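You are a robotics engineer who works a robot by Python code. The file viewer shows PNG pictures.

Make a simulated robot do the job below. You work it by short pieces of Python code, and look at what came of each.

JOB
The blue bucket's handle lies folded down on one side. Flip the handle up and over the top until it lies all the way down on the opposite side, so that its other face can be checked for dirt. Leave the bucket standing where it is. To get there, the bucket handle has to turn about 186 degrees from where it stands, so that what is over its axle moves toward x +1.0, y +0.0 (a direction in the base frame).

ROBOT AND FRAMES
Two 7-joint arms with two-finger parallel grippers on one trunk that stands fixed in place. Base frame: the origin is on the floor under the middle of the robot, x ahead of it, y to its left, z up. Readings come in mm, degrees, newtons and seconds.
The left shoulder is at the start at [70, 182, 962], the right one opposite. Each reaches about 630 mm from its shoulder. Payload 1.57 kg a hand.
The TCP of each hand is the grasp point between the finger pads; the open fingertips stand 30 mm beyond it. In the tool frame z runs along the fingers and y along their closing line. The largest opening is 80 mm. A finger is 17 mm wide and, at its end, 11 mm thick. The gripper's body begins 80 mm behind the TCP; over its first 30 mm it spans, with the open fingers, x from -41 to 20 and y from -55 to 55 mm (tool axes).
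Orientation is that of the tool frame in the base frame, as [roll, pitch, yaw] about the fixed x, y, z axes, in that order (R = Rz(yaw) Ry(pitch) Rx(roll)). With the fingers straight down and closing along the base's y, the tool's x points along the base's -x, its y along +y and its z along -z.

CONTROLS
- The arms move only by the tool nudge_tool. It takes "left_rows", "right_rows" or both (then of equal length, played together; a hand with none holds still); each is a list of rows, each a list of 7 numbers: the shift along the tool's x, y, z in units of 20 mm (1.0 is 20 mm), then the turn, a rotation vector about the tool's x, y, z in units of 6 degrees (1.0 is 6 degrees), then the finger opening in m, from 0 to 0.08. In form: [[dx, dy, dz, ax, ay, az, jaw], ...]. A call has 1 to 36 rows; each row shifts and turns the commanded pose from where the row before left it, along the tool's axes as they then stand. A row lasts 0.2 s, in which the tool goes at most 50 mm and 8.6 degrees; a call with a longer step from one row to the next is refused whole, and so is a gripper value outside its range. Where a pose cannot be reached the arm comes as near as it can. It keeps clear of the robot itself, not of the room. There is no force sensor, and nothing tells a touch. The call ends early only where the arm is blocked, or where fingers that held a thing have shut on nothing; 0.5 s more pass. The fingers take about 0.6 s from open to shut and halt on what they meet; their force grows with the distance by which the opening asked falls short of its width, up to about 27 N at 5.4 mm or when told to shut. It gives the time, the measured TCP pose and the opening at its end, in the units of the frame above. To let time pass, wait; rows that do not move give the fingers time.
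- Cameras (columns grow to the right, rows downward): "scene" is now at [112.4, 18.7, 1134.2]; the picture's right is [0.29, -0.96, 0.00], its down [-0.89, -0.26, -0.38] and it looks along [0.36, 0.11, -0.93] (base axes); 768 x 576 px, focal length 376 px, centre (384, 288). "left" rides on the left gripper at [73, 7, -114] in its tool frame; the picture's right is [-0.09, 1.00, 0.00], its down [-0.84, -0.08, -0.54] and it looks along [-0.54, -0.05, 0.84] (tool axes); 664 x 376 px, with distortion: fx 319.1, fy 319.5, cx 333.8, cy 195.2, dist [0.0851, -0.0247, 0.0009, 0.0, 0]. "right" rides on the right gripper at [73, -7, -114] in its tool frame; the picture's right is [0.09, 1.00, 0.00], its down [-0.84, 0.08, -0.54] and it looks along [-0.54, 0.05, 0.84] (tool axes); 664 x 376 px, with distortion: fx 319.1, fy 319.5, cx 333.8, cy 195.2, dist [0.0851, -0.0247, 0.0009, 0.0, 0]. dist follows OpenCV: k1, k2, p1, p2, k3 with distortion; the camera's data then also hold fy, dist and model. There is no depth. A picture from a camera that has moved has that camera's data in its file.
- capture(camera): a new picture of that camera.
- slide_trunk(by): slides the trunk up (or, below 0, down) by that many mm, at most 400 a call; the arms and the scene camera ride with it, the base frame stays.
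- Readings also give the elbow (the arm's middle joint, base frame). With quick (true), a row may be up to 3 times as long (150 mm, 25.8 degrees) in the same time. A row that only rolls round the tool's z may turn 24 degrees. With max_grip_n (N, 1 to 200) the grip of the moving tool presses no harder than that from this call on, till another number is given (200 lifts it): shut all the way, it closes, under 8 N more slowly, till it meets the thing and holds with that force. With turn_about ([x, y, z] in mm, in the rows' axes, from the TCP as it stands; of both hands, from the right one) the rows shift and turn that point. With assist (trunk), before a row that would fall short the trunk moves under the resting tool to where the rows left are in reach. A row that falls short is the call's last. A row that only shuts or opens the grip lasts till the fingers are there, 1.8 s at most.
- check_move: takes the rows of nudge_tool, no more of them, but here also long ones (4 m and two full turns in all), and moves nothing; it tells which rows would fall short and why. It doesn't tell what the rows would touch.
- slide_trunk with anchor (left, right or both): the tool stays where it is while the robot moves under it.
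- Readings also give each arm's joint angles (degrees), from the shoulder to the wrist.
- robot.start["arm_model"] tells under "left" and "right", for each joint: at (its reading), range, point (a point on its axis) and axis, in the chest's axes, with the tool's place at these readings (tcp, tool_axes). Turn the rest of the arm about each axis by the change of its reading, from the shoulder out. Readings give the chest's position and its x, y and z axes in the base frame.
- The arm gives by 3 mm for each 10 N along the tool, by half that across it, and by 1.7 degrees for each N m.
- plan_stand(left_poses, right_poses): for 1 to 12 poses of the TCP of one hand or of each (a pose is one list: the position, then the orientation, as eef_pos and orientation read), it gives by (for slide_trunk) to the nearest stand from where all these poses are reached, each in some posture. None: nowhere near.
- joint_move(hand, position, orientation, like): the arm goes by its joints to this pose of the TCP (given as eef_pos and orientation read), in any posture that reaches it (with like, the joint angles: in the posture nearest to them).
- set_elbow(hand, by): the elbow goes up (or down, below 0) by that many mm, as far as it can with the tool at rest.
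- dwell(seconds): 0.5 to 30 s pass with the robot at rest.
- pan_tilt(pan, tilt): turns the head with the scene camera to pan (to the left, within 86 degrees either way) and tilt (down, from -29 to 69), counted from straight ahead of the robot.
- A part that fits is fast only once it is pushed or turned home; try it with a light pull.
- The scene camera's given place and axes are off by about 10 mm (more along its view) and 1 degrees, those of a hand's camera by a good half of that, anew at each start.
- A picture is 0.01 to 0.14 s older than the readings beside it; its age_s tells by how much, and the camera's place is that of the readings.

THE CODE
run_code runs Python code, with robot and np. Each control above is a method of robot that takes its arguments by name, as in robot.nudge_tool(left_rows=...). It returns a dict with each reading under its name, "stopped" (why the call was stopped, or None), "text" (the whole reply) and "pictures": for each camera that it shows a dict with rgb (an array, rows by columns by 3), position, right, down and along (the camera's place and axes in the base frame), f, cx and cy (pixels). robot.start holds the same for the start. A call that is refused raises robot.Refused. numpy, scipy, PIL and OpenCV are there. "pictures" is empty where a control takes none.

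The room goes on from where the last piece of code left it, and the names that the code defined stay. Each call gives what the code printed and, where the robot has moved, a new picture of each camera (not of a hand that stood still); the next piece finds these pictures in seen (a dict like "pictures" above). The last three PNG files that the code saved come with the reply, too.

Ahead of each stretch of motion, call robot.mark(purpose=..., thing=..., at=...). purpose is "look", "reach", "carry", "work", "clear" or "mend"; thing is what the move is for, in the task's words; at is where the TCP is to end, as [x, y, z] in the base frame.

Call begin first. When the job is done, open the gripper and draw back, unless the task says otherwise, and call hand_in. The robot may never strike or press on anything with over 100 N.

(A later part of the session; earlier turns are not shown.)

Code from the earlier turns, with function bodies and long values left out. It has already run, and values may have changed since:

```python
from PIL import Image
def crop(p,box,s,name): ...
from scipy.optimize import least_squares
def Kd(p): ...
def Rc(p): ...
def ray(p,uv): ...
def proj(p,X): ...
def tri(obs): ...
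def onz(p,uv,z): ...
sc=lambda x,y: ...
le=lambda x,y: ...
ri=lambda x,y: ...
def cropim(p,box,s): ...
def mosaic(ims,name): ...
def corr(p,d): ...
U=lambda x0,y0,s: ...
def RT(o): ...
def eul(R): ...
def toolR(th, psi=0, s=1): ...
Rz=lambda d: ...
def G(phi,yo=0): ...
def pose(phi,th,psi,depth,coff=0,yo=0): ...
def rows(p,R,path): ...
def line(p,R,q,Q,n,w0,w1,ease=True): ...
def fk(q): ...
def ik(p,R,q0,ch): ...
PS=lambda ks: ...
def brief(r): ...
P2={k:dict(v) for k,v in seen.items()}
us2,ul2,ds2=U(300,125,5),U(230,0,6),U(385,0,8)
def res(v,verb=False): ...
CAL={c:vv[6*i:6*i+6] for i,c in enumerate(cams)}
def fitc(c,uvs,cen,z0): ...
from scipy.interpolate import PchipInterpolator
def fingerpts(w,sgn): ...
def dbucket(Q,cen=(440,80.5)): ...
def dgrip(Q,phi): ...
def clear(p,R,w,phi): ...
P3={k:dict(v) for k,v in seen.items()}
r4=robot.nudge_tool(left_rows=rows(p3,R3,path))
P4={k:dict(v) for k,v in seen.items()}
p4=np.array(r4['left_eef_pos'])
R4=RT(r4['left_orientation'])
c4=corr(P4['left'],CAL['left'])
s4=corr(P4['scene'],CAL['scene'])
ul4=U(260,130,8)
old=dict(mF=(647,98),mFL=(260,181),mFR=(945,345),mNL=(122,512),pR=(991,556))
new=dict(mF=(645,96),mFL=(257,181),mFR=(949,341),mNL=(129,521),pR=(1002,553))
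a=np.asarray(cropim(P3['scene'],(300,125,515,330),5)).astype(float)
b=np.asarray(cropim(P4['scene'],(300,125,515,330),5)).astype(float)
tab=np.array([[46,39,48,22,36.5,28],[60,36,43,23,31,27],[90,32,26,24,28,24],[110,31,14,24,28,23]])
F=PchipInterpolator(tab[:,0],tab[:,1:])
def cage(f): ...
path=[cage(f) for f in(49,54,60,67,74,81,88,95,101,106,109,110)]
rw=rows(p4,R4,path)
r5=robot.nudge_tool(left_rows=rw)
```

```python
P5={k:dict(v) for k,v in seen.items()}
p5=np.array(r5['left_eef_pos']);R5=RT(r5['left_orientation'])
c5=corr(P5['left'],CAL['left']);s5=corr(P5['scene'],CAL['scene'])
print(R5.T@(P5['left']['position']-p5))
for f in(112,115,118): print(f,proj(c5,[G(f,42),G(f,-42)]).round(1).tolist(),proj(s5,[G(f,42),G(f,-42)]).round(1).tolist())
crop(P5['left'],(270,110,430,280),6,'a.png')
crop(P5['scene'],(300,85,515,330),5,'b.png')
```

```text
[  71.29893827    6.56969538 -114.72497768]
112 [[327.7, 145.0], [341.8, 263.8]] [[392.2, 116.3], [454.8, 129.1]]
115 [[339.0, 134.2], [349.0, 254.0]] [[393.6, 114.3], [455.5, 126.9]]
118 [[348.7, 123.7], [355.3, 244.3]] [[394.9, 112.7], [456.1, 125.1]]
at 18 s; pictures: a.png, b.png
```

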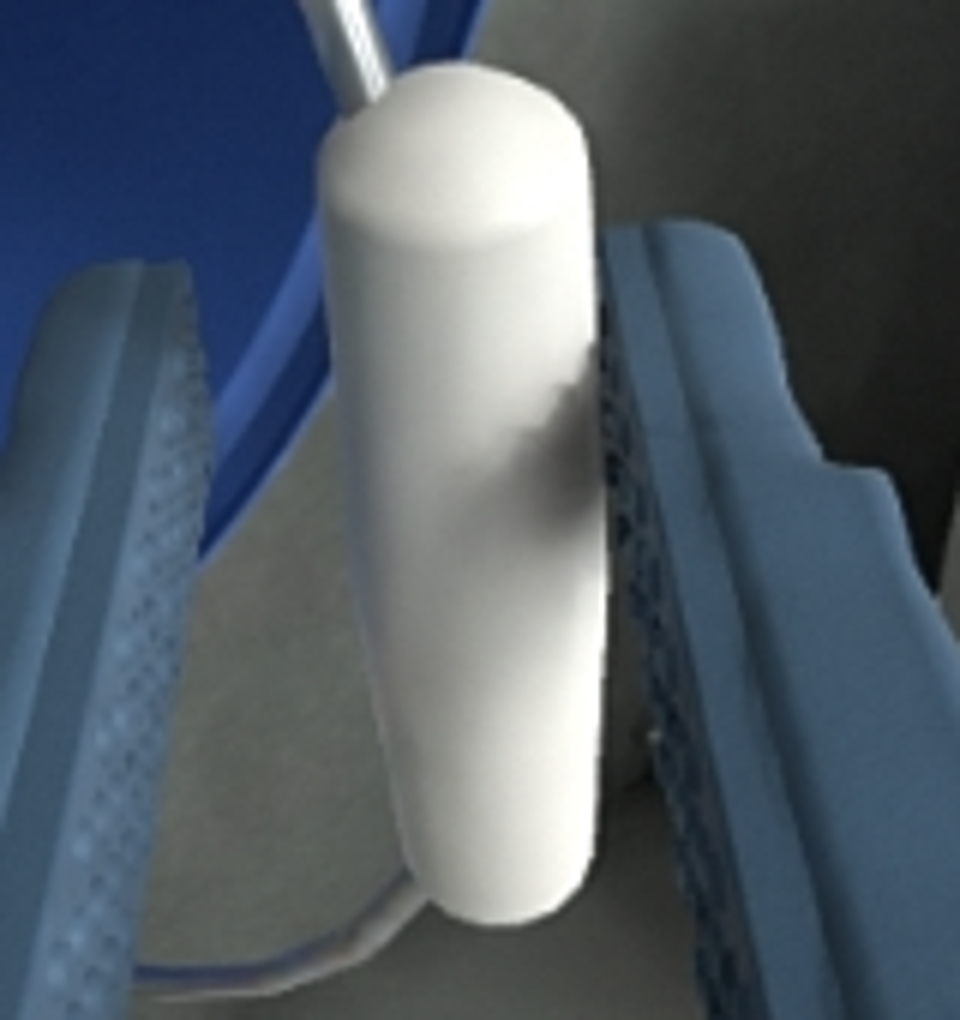

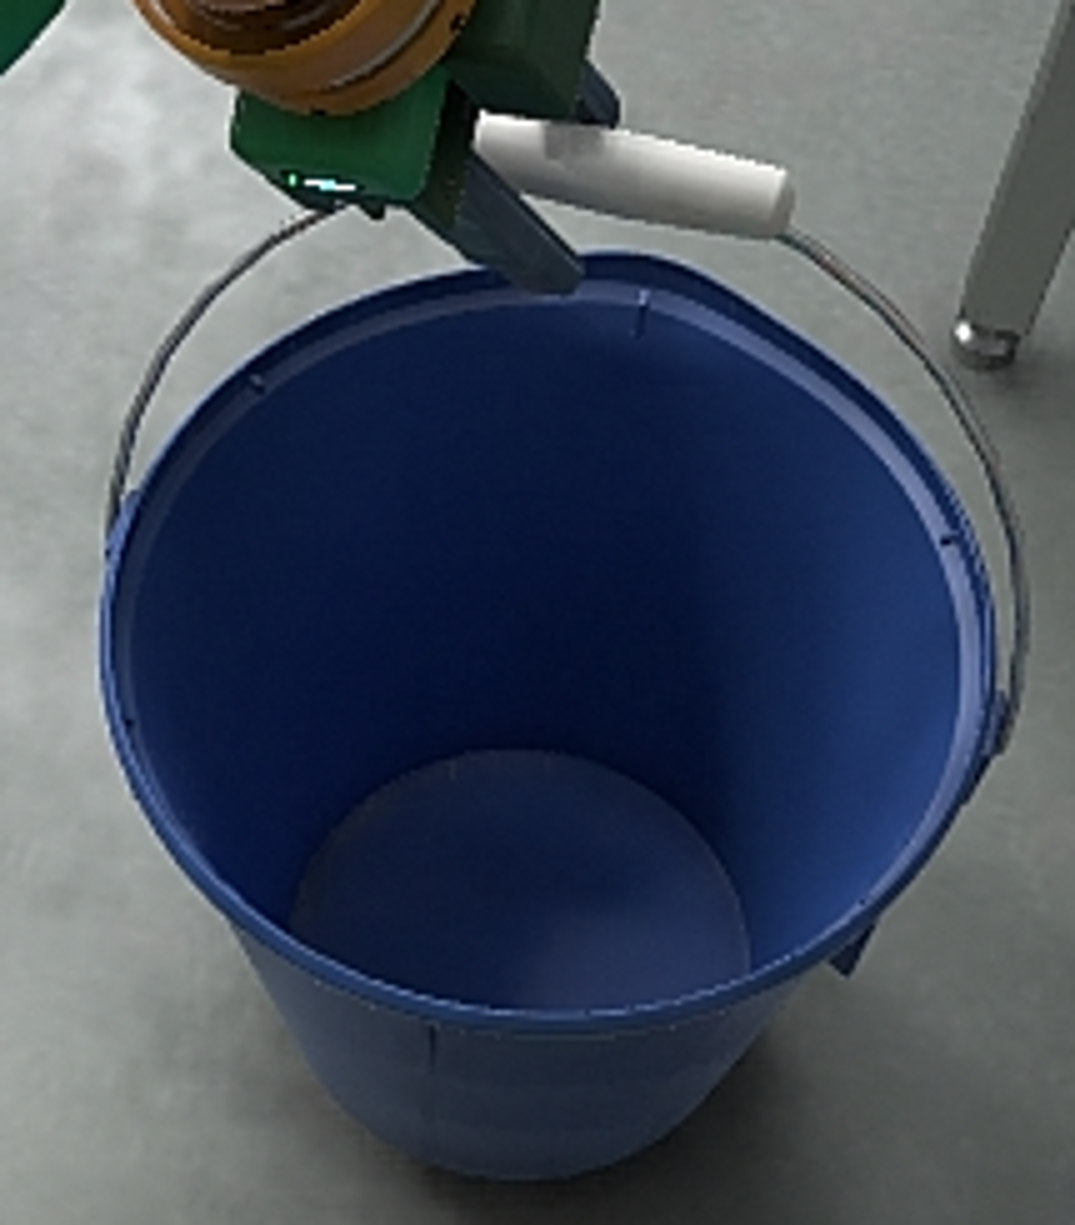

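```python
ul5,us5=U(270,110,6),U(300,85,5)
gr=tri([(s5,us5(782,203)),(c5,ul5(498,852))]);gl=tri([(s5,us5(478,143)),(c5,ul5(455,155))]);print(gr,gl)
g5=(gr[0]+gl[0])/2
gg=np.array([[294.8,238.05],[338.7,349.4],g5[[0,2]]])
s=least_squares(lambda v:np.hypot(*(gg-v[:2]).T)-v[2],[439,246,144]);print(s.x)
gc=gr[0]+(gl[0]-gr[0])*0.78
print('in tool',R5.T@(gc-p5))
for a in[(335,300),(355,550),(400,840),(596,250),(608,550),(598,840)]:
    o,d=ray(c5,ul5(*a));u=gl[0]-gr[0];n=np.cross(d,u);n/=np.linalg.norm(n);print(round((o-g5)@n,1),end=' ')
print()
for n,uv in(('mF',(340,68)),('mFR',(145,276))): print(n,tri([(c5,np.array(uv,float)),(s5,us2(*new[n]))]))
print([onz(c5,np.array(uv,float),264.5).round() for uv in[(337,0),(350,30),(358,60),(357,90),(347,117)]])
```

```text
(array([502.2,  36.6, 376.4]), [array([-0.1,  0.2]), array([0.5, 0.1])]) (array([501.6, 119. , 376.6]), [array([ 0. , -0.1]), array([-0.3, -0.1])])
[439.85437533 245.19080982 145.23003466]
in tool [ 2.99746354  4.32045907 17.04525124]
-8.9 -9.9 -9.4 9.2 10.1 9.3 
mF (array([574. ,  79. , 256.4]), [array([0.6, 0.2]), array([-0.2,  0.3])])
mFR (array([412.9,  -3.8, 326. ]), [array([56.5, 22.8]), array([-24. ,  17.1])])
[array([570., 127., 264.]), array([579., 107., 264.]), array([585.,  85., 264.]), array([583.,  61., 264.]), array([573.,  40., 264.])]
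at 18 s; pictures: none, as the robot has not moved
```

```python
AX=np.array([439.8,78.2,245.3]);RH=145.1;YAW=0.3
robot.mark(purpose="work",thing="bucket handle",at=[float(x) for x in pose(162,32,13,13,0,23)[0]])
r6=robot.nudge_tool(left_rows=[[0,0,0,0,0,0,.0265],[0,.075,0,0,0,0,.023],[0,.075,0,0,0,0,.023],[0,0,0,0,0,0,0]],max_grip_n=3)
print(r6['stopped'],r6['text'][:220])
```

```text
None time_s: 20.0
left_eef_pos: [490.7, 100.3, 390.3]
left_orientation: [148.0, 12.1, 83.2]
left_width: 19.6
left_joint angles: [59.6, 28.8, -44.1, 95.5, 50.1, -87.6, -47.8]
left_elbow: [250.2, 272.7, 474.4]
right_eef_pos: [3
at 20 s; pictures: scene, left
```

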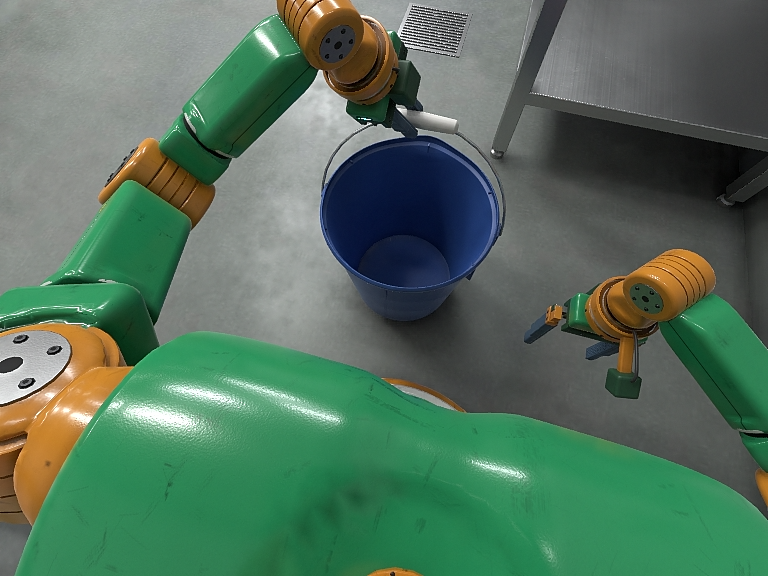

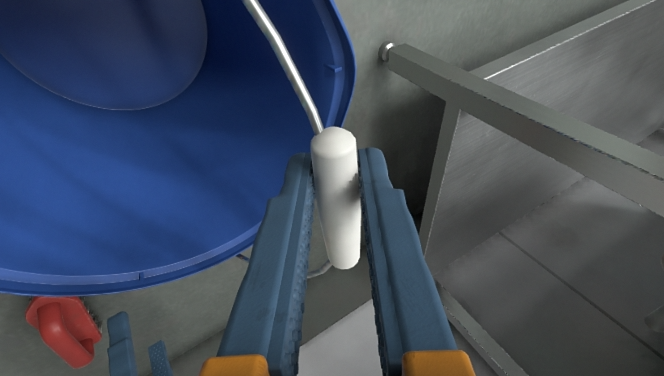

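```python
P6={k:dict(v) for k,v in seen.items()}
p6=np.array(r6['left_eef_pos']);R6=RT(r6['left_orientation'])
c6=corr(P6['left'],CAL['left'])
fs=np.arange(110,119,.1)
f6=fs[np.argmin([np.abs(proj(c6,[G(f,41),G(f,-41.5)])-[[333.5,141.8],[344,257]]).sum() for f in fs])]
gt=R6.T@(G(f6,21)-p6);print(f6,gt,proj(c6,[G(f6,41),G(f6,-41.5)]))
Re=Rz(YAW)@toolR(31,14)
path=[]
for f in(116,119.5,124,129,134,139,144,149,153,156.5,159,160):
    t=min(1,(f-f6)/20);g=gt*[1,1-t,1]
    path.append((G(f,21)-R6@g,R6,0))
print(clear(path[-1][0],R6,19.6,160))
rw=rows(p6,R6,path);ck=robot.check_move(left_rows=rw)['text'];print(ck)
if 'every row' in ck and abs(gt[1])<2.5 and 10<gt[2]<19:
    r7=robot.nudge_tool(left_rows=rw);print(r7['stopped'],r7['text'][:220],path[-1][0])
```

```text
113.5999999999998 [ 2.56961974 -0.18918675 13.74698795] [[333.003058   141.10363377]
 [344.02356327 256.97087048]]
[np.float64(6.8), np.float64(-0.3), np.float64(23.6), np.float64(-0.2)]
every row is in reach
None time_s: 22.9
left_eef_pos: [568.4, 100.8, 304.9]
left_orientation: [148.4, 11.9, 82.9]
left_width: 19.5
left_joint angles: [63.1, 12.7, -47.6, 48.0, 48.2, -61.8, -71.0]
left_elbow: [269.5, 216.8, 478.5]
right_eef_pos: [3 [568.79588279 100.70788947 306.86486435]
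at 23 s; pictures: scene, left
```

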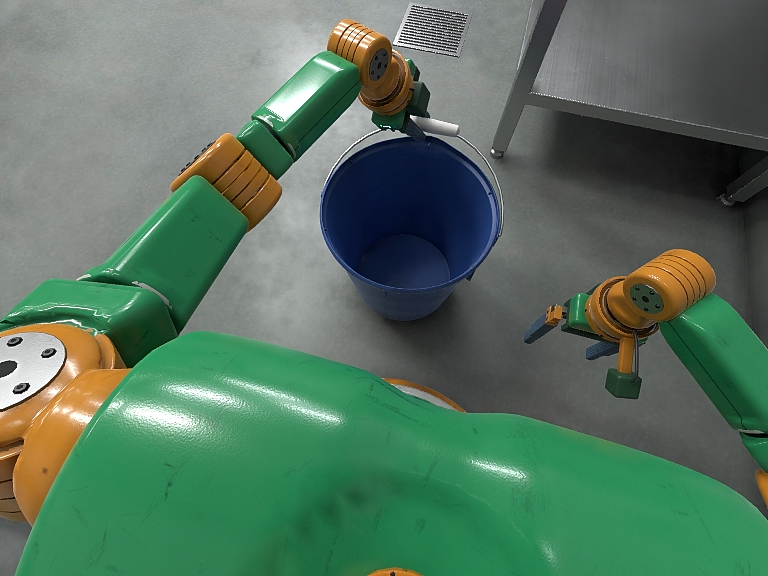

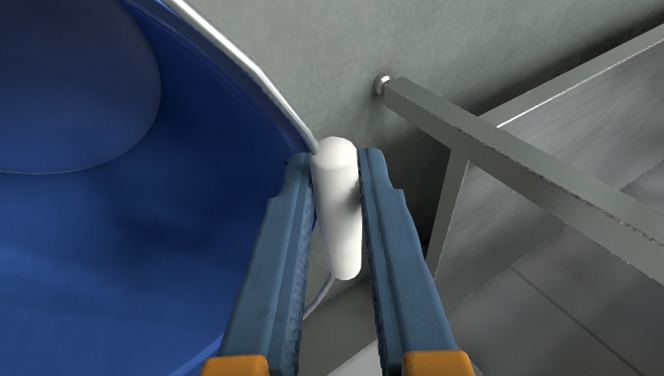

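```python
p7=np.array(r7['left_eef_pos']);R7=RT(r7['left_orientation'])
path=[(p7+np.array(d),R7,w) for d,w in(([0,0,.5],23),([0,0,1],26.5),([0,0,1.5],30),([-.5,0,2],33.5),([-1,0,2.5],37),([-2,0,3.5],41),([-3,0,5],45),([-4,0,7],50))]
cl=[clear(p,R,w,183) for p,R,w in path];print([(float(c[0]),float(c[2])) for c in cl])
if min(c[0] for c in cl)>2:
    robot.mark(purpose="clear",thing="bucket handle",at=[float(x) for x in path[-1][0]])
    r8=robot.nudge_tool(left_rows=rows(p7,R7,path));print(r8['stopped'],r8['text'][:220])
```

```text
[(6.1, 23.3), (6.2, 25.3), (6.7, 27.2), (7.4, 28.9), (8.0, 30.6), (9.4, 32.7), (11.4, 35.3), (13.4, 38.7)]
None time_s: 24.9
left_eef_pos: [565.2, 100.8, 313.1]
left_orientation: [148.4, 12.0, 82.9]
left_width: 50.5
left_joint angles: [62.7, 14.3, -47.5, 52.1, 48.0, -64.0, -69.1]
left_elbow: [267.6, 217.1, 477.0]
right_eef_pos: [3
at 25 s; pictures: scene, left
```

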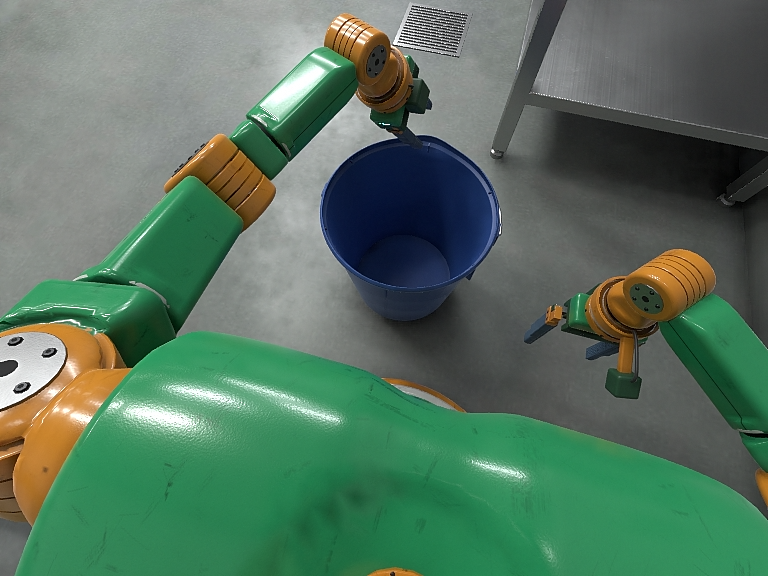

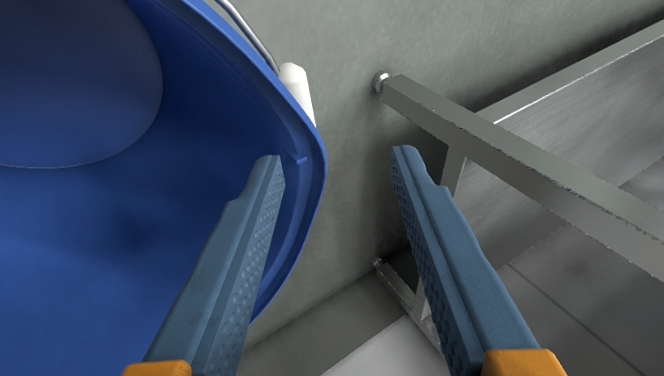

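```python
P8={k:dict(v) for k,v in seen.items()}
c8=corr(P8['left'],CAL['left'])
for f in(175,179,181,183,185,187): print(f,proj(c8,[G(f,41)]).round(1))
print('start angle',np.degrees(np.arctan2(238.05-245.2,145.05)))
crop(P8['left'],(240,30,350,140),8,'a.png')
p8=np.array(r8['left_eef_pos']);R8=RT(r8['left_orientation'])
pe=np.array([455.,185.,455.]);pm=p8+[-30,10,80]
back=[((1-t)**2*p8+2*t*(1-t)*pm+t*t*pe,R8,min(80,50+45*t)) for t in(.08,.22,.4,.58,.75,.89,.97,1)]
print(robot.check_move(left_rows=rows(p8,R8,back))['text'],[float(clear(p,R,w,183)[0]) for p,R,w in back])
```

```text
175 [[307.8  87.6]]
179 [[298.9  79.1]]
181 [[294.3  75.3]]
183 [[289.5  71.7]]
185 [[284.6  68.3]]
187 [[279.5  65.2]]
start angle -2.822016549961296
every row is in reach [27.4, 50.4, 79.0, 103.3, 120.1, 131.2, 137.6, 140.2]
at 25 s; pictures: scene, a.png
```

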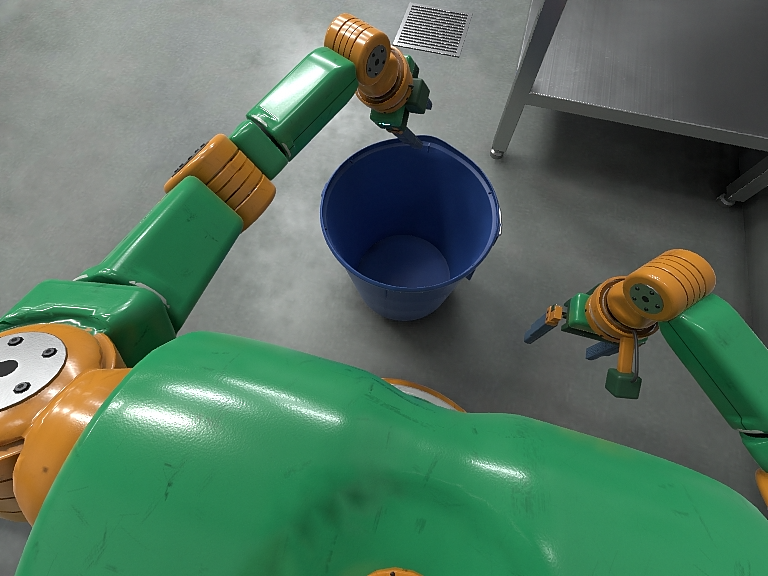

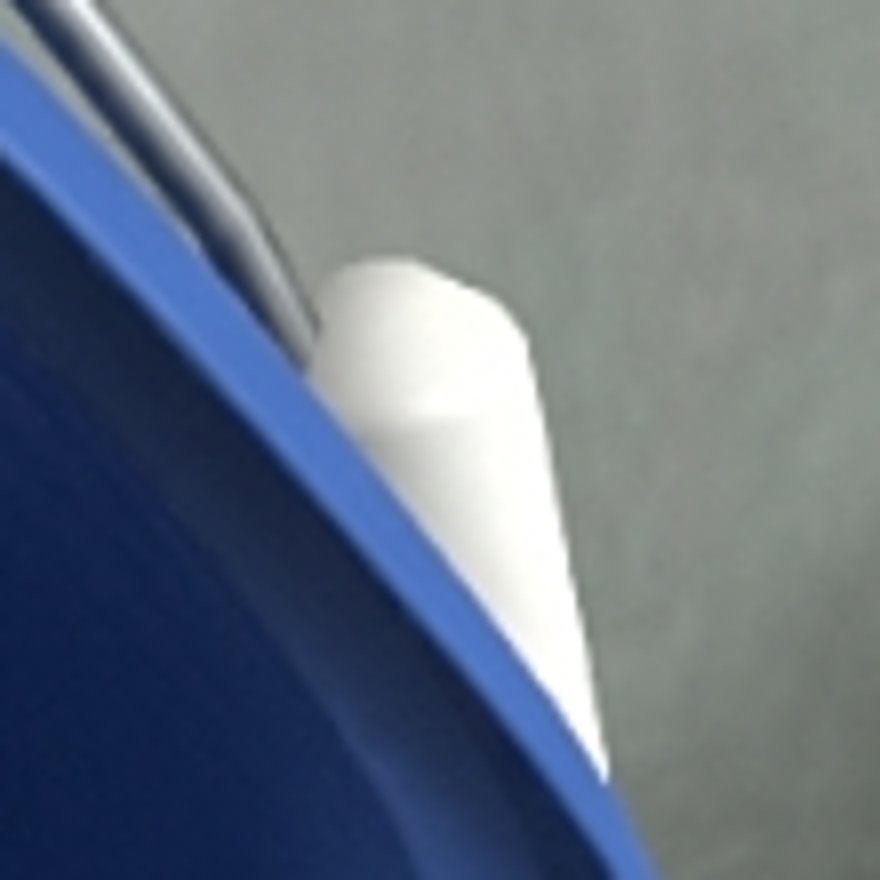

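```python
robot.mark(purpose="clear",thing="bucket handle",at=[float(x) for x in pe])
r9=robot.nudge_tool(left_rows=rows(p8,R8,back));print(r9['stopped'],r9['text'][:160])
```

```text
None time_s: 26.9
left_eef_pos: [452.9, 183.0, 454.1]
left_orientation: [148.1, 11.7, 82.9]
left_width: 80.0
left_joint angles: [61.6, 46.0, -31.3, 106.3, 66.9, -97.
at 27 s; pictures: scene, left
```

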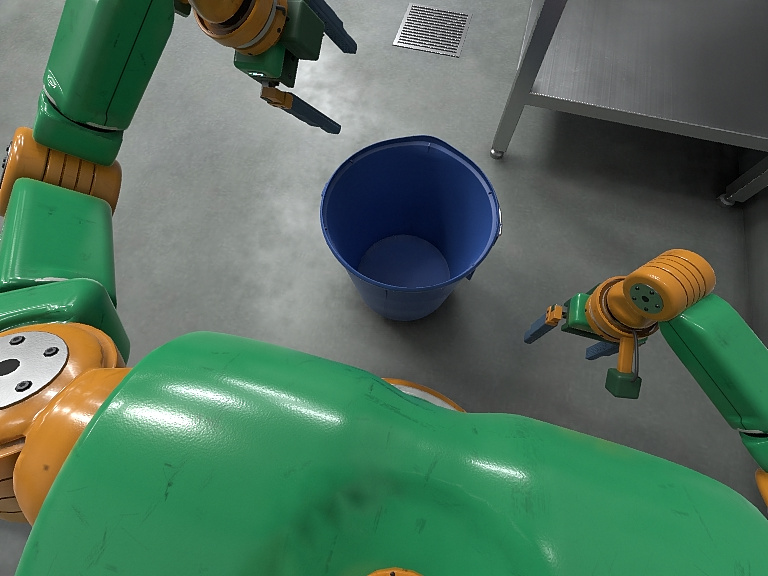

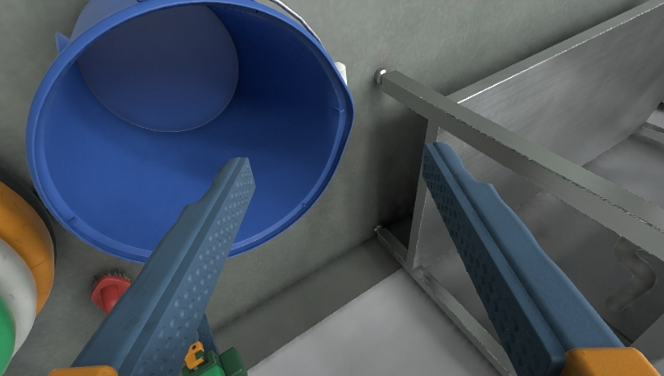

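Request:
hand_in()

```text
Handed in.
```

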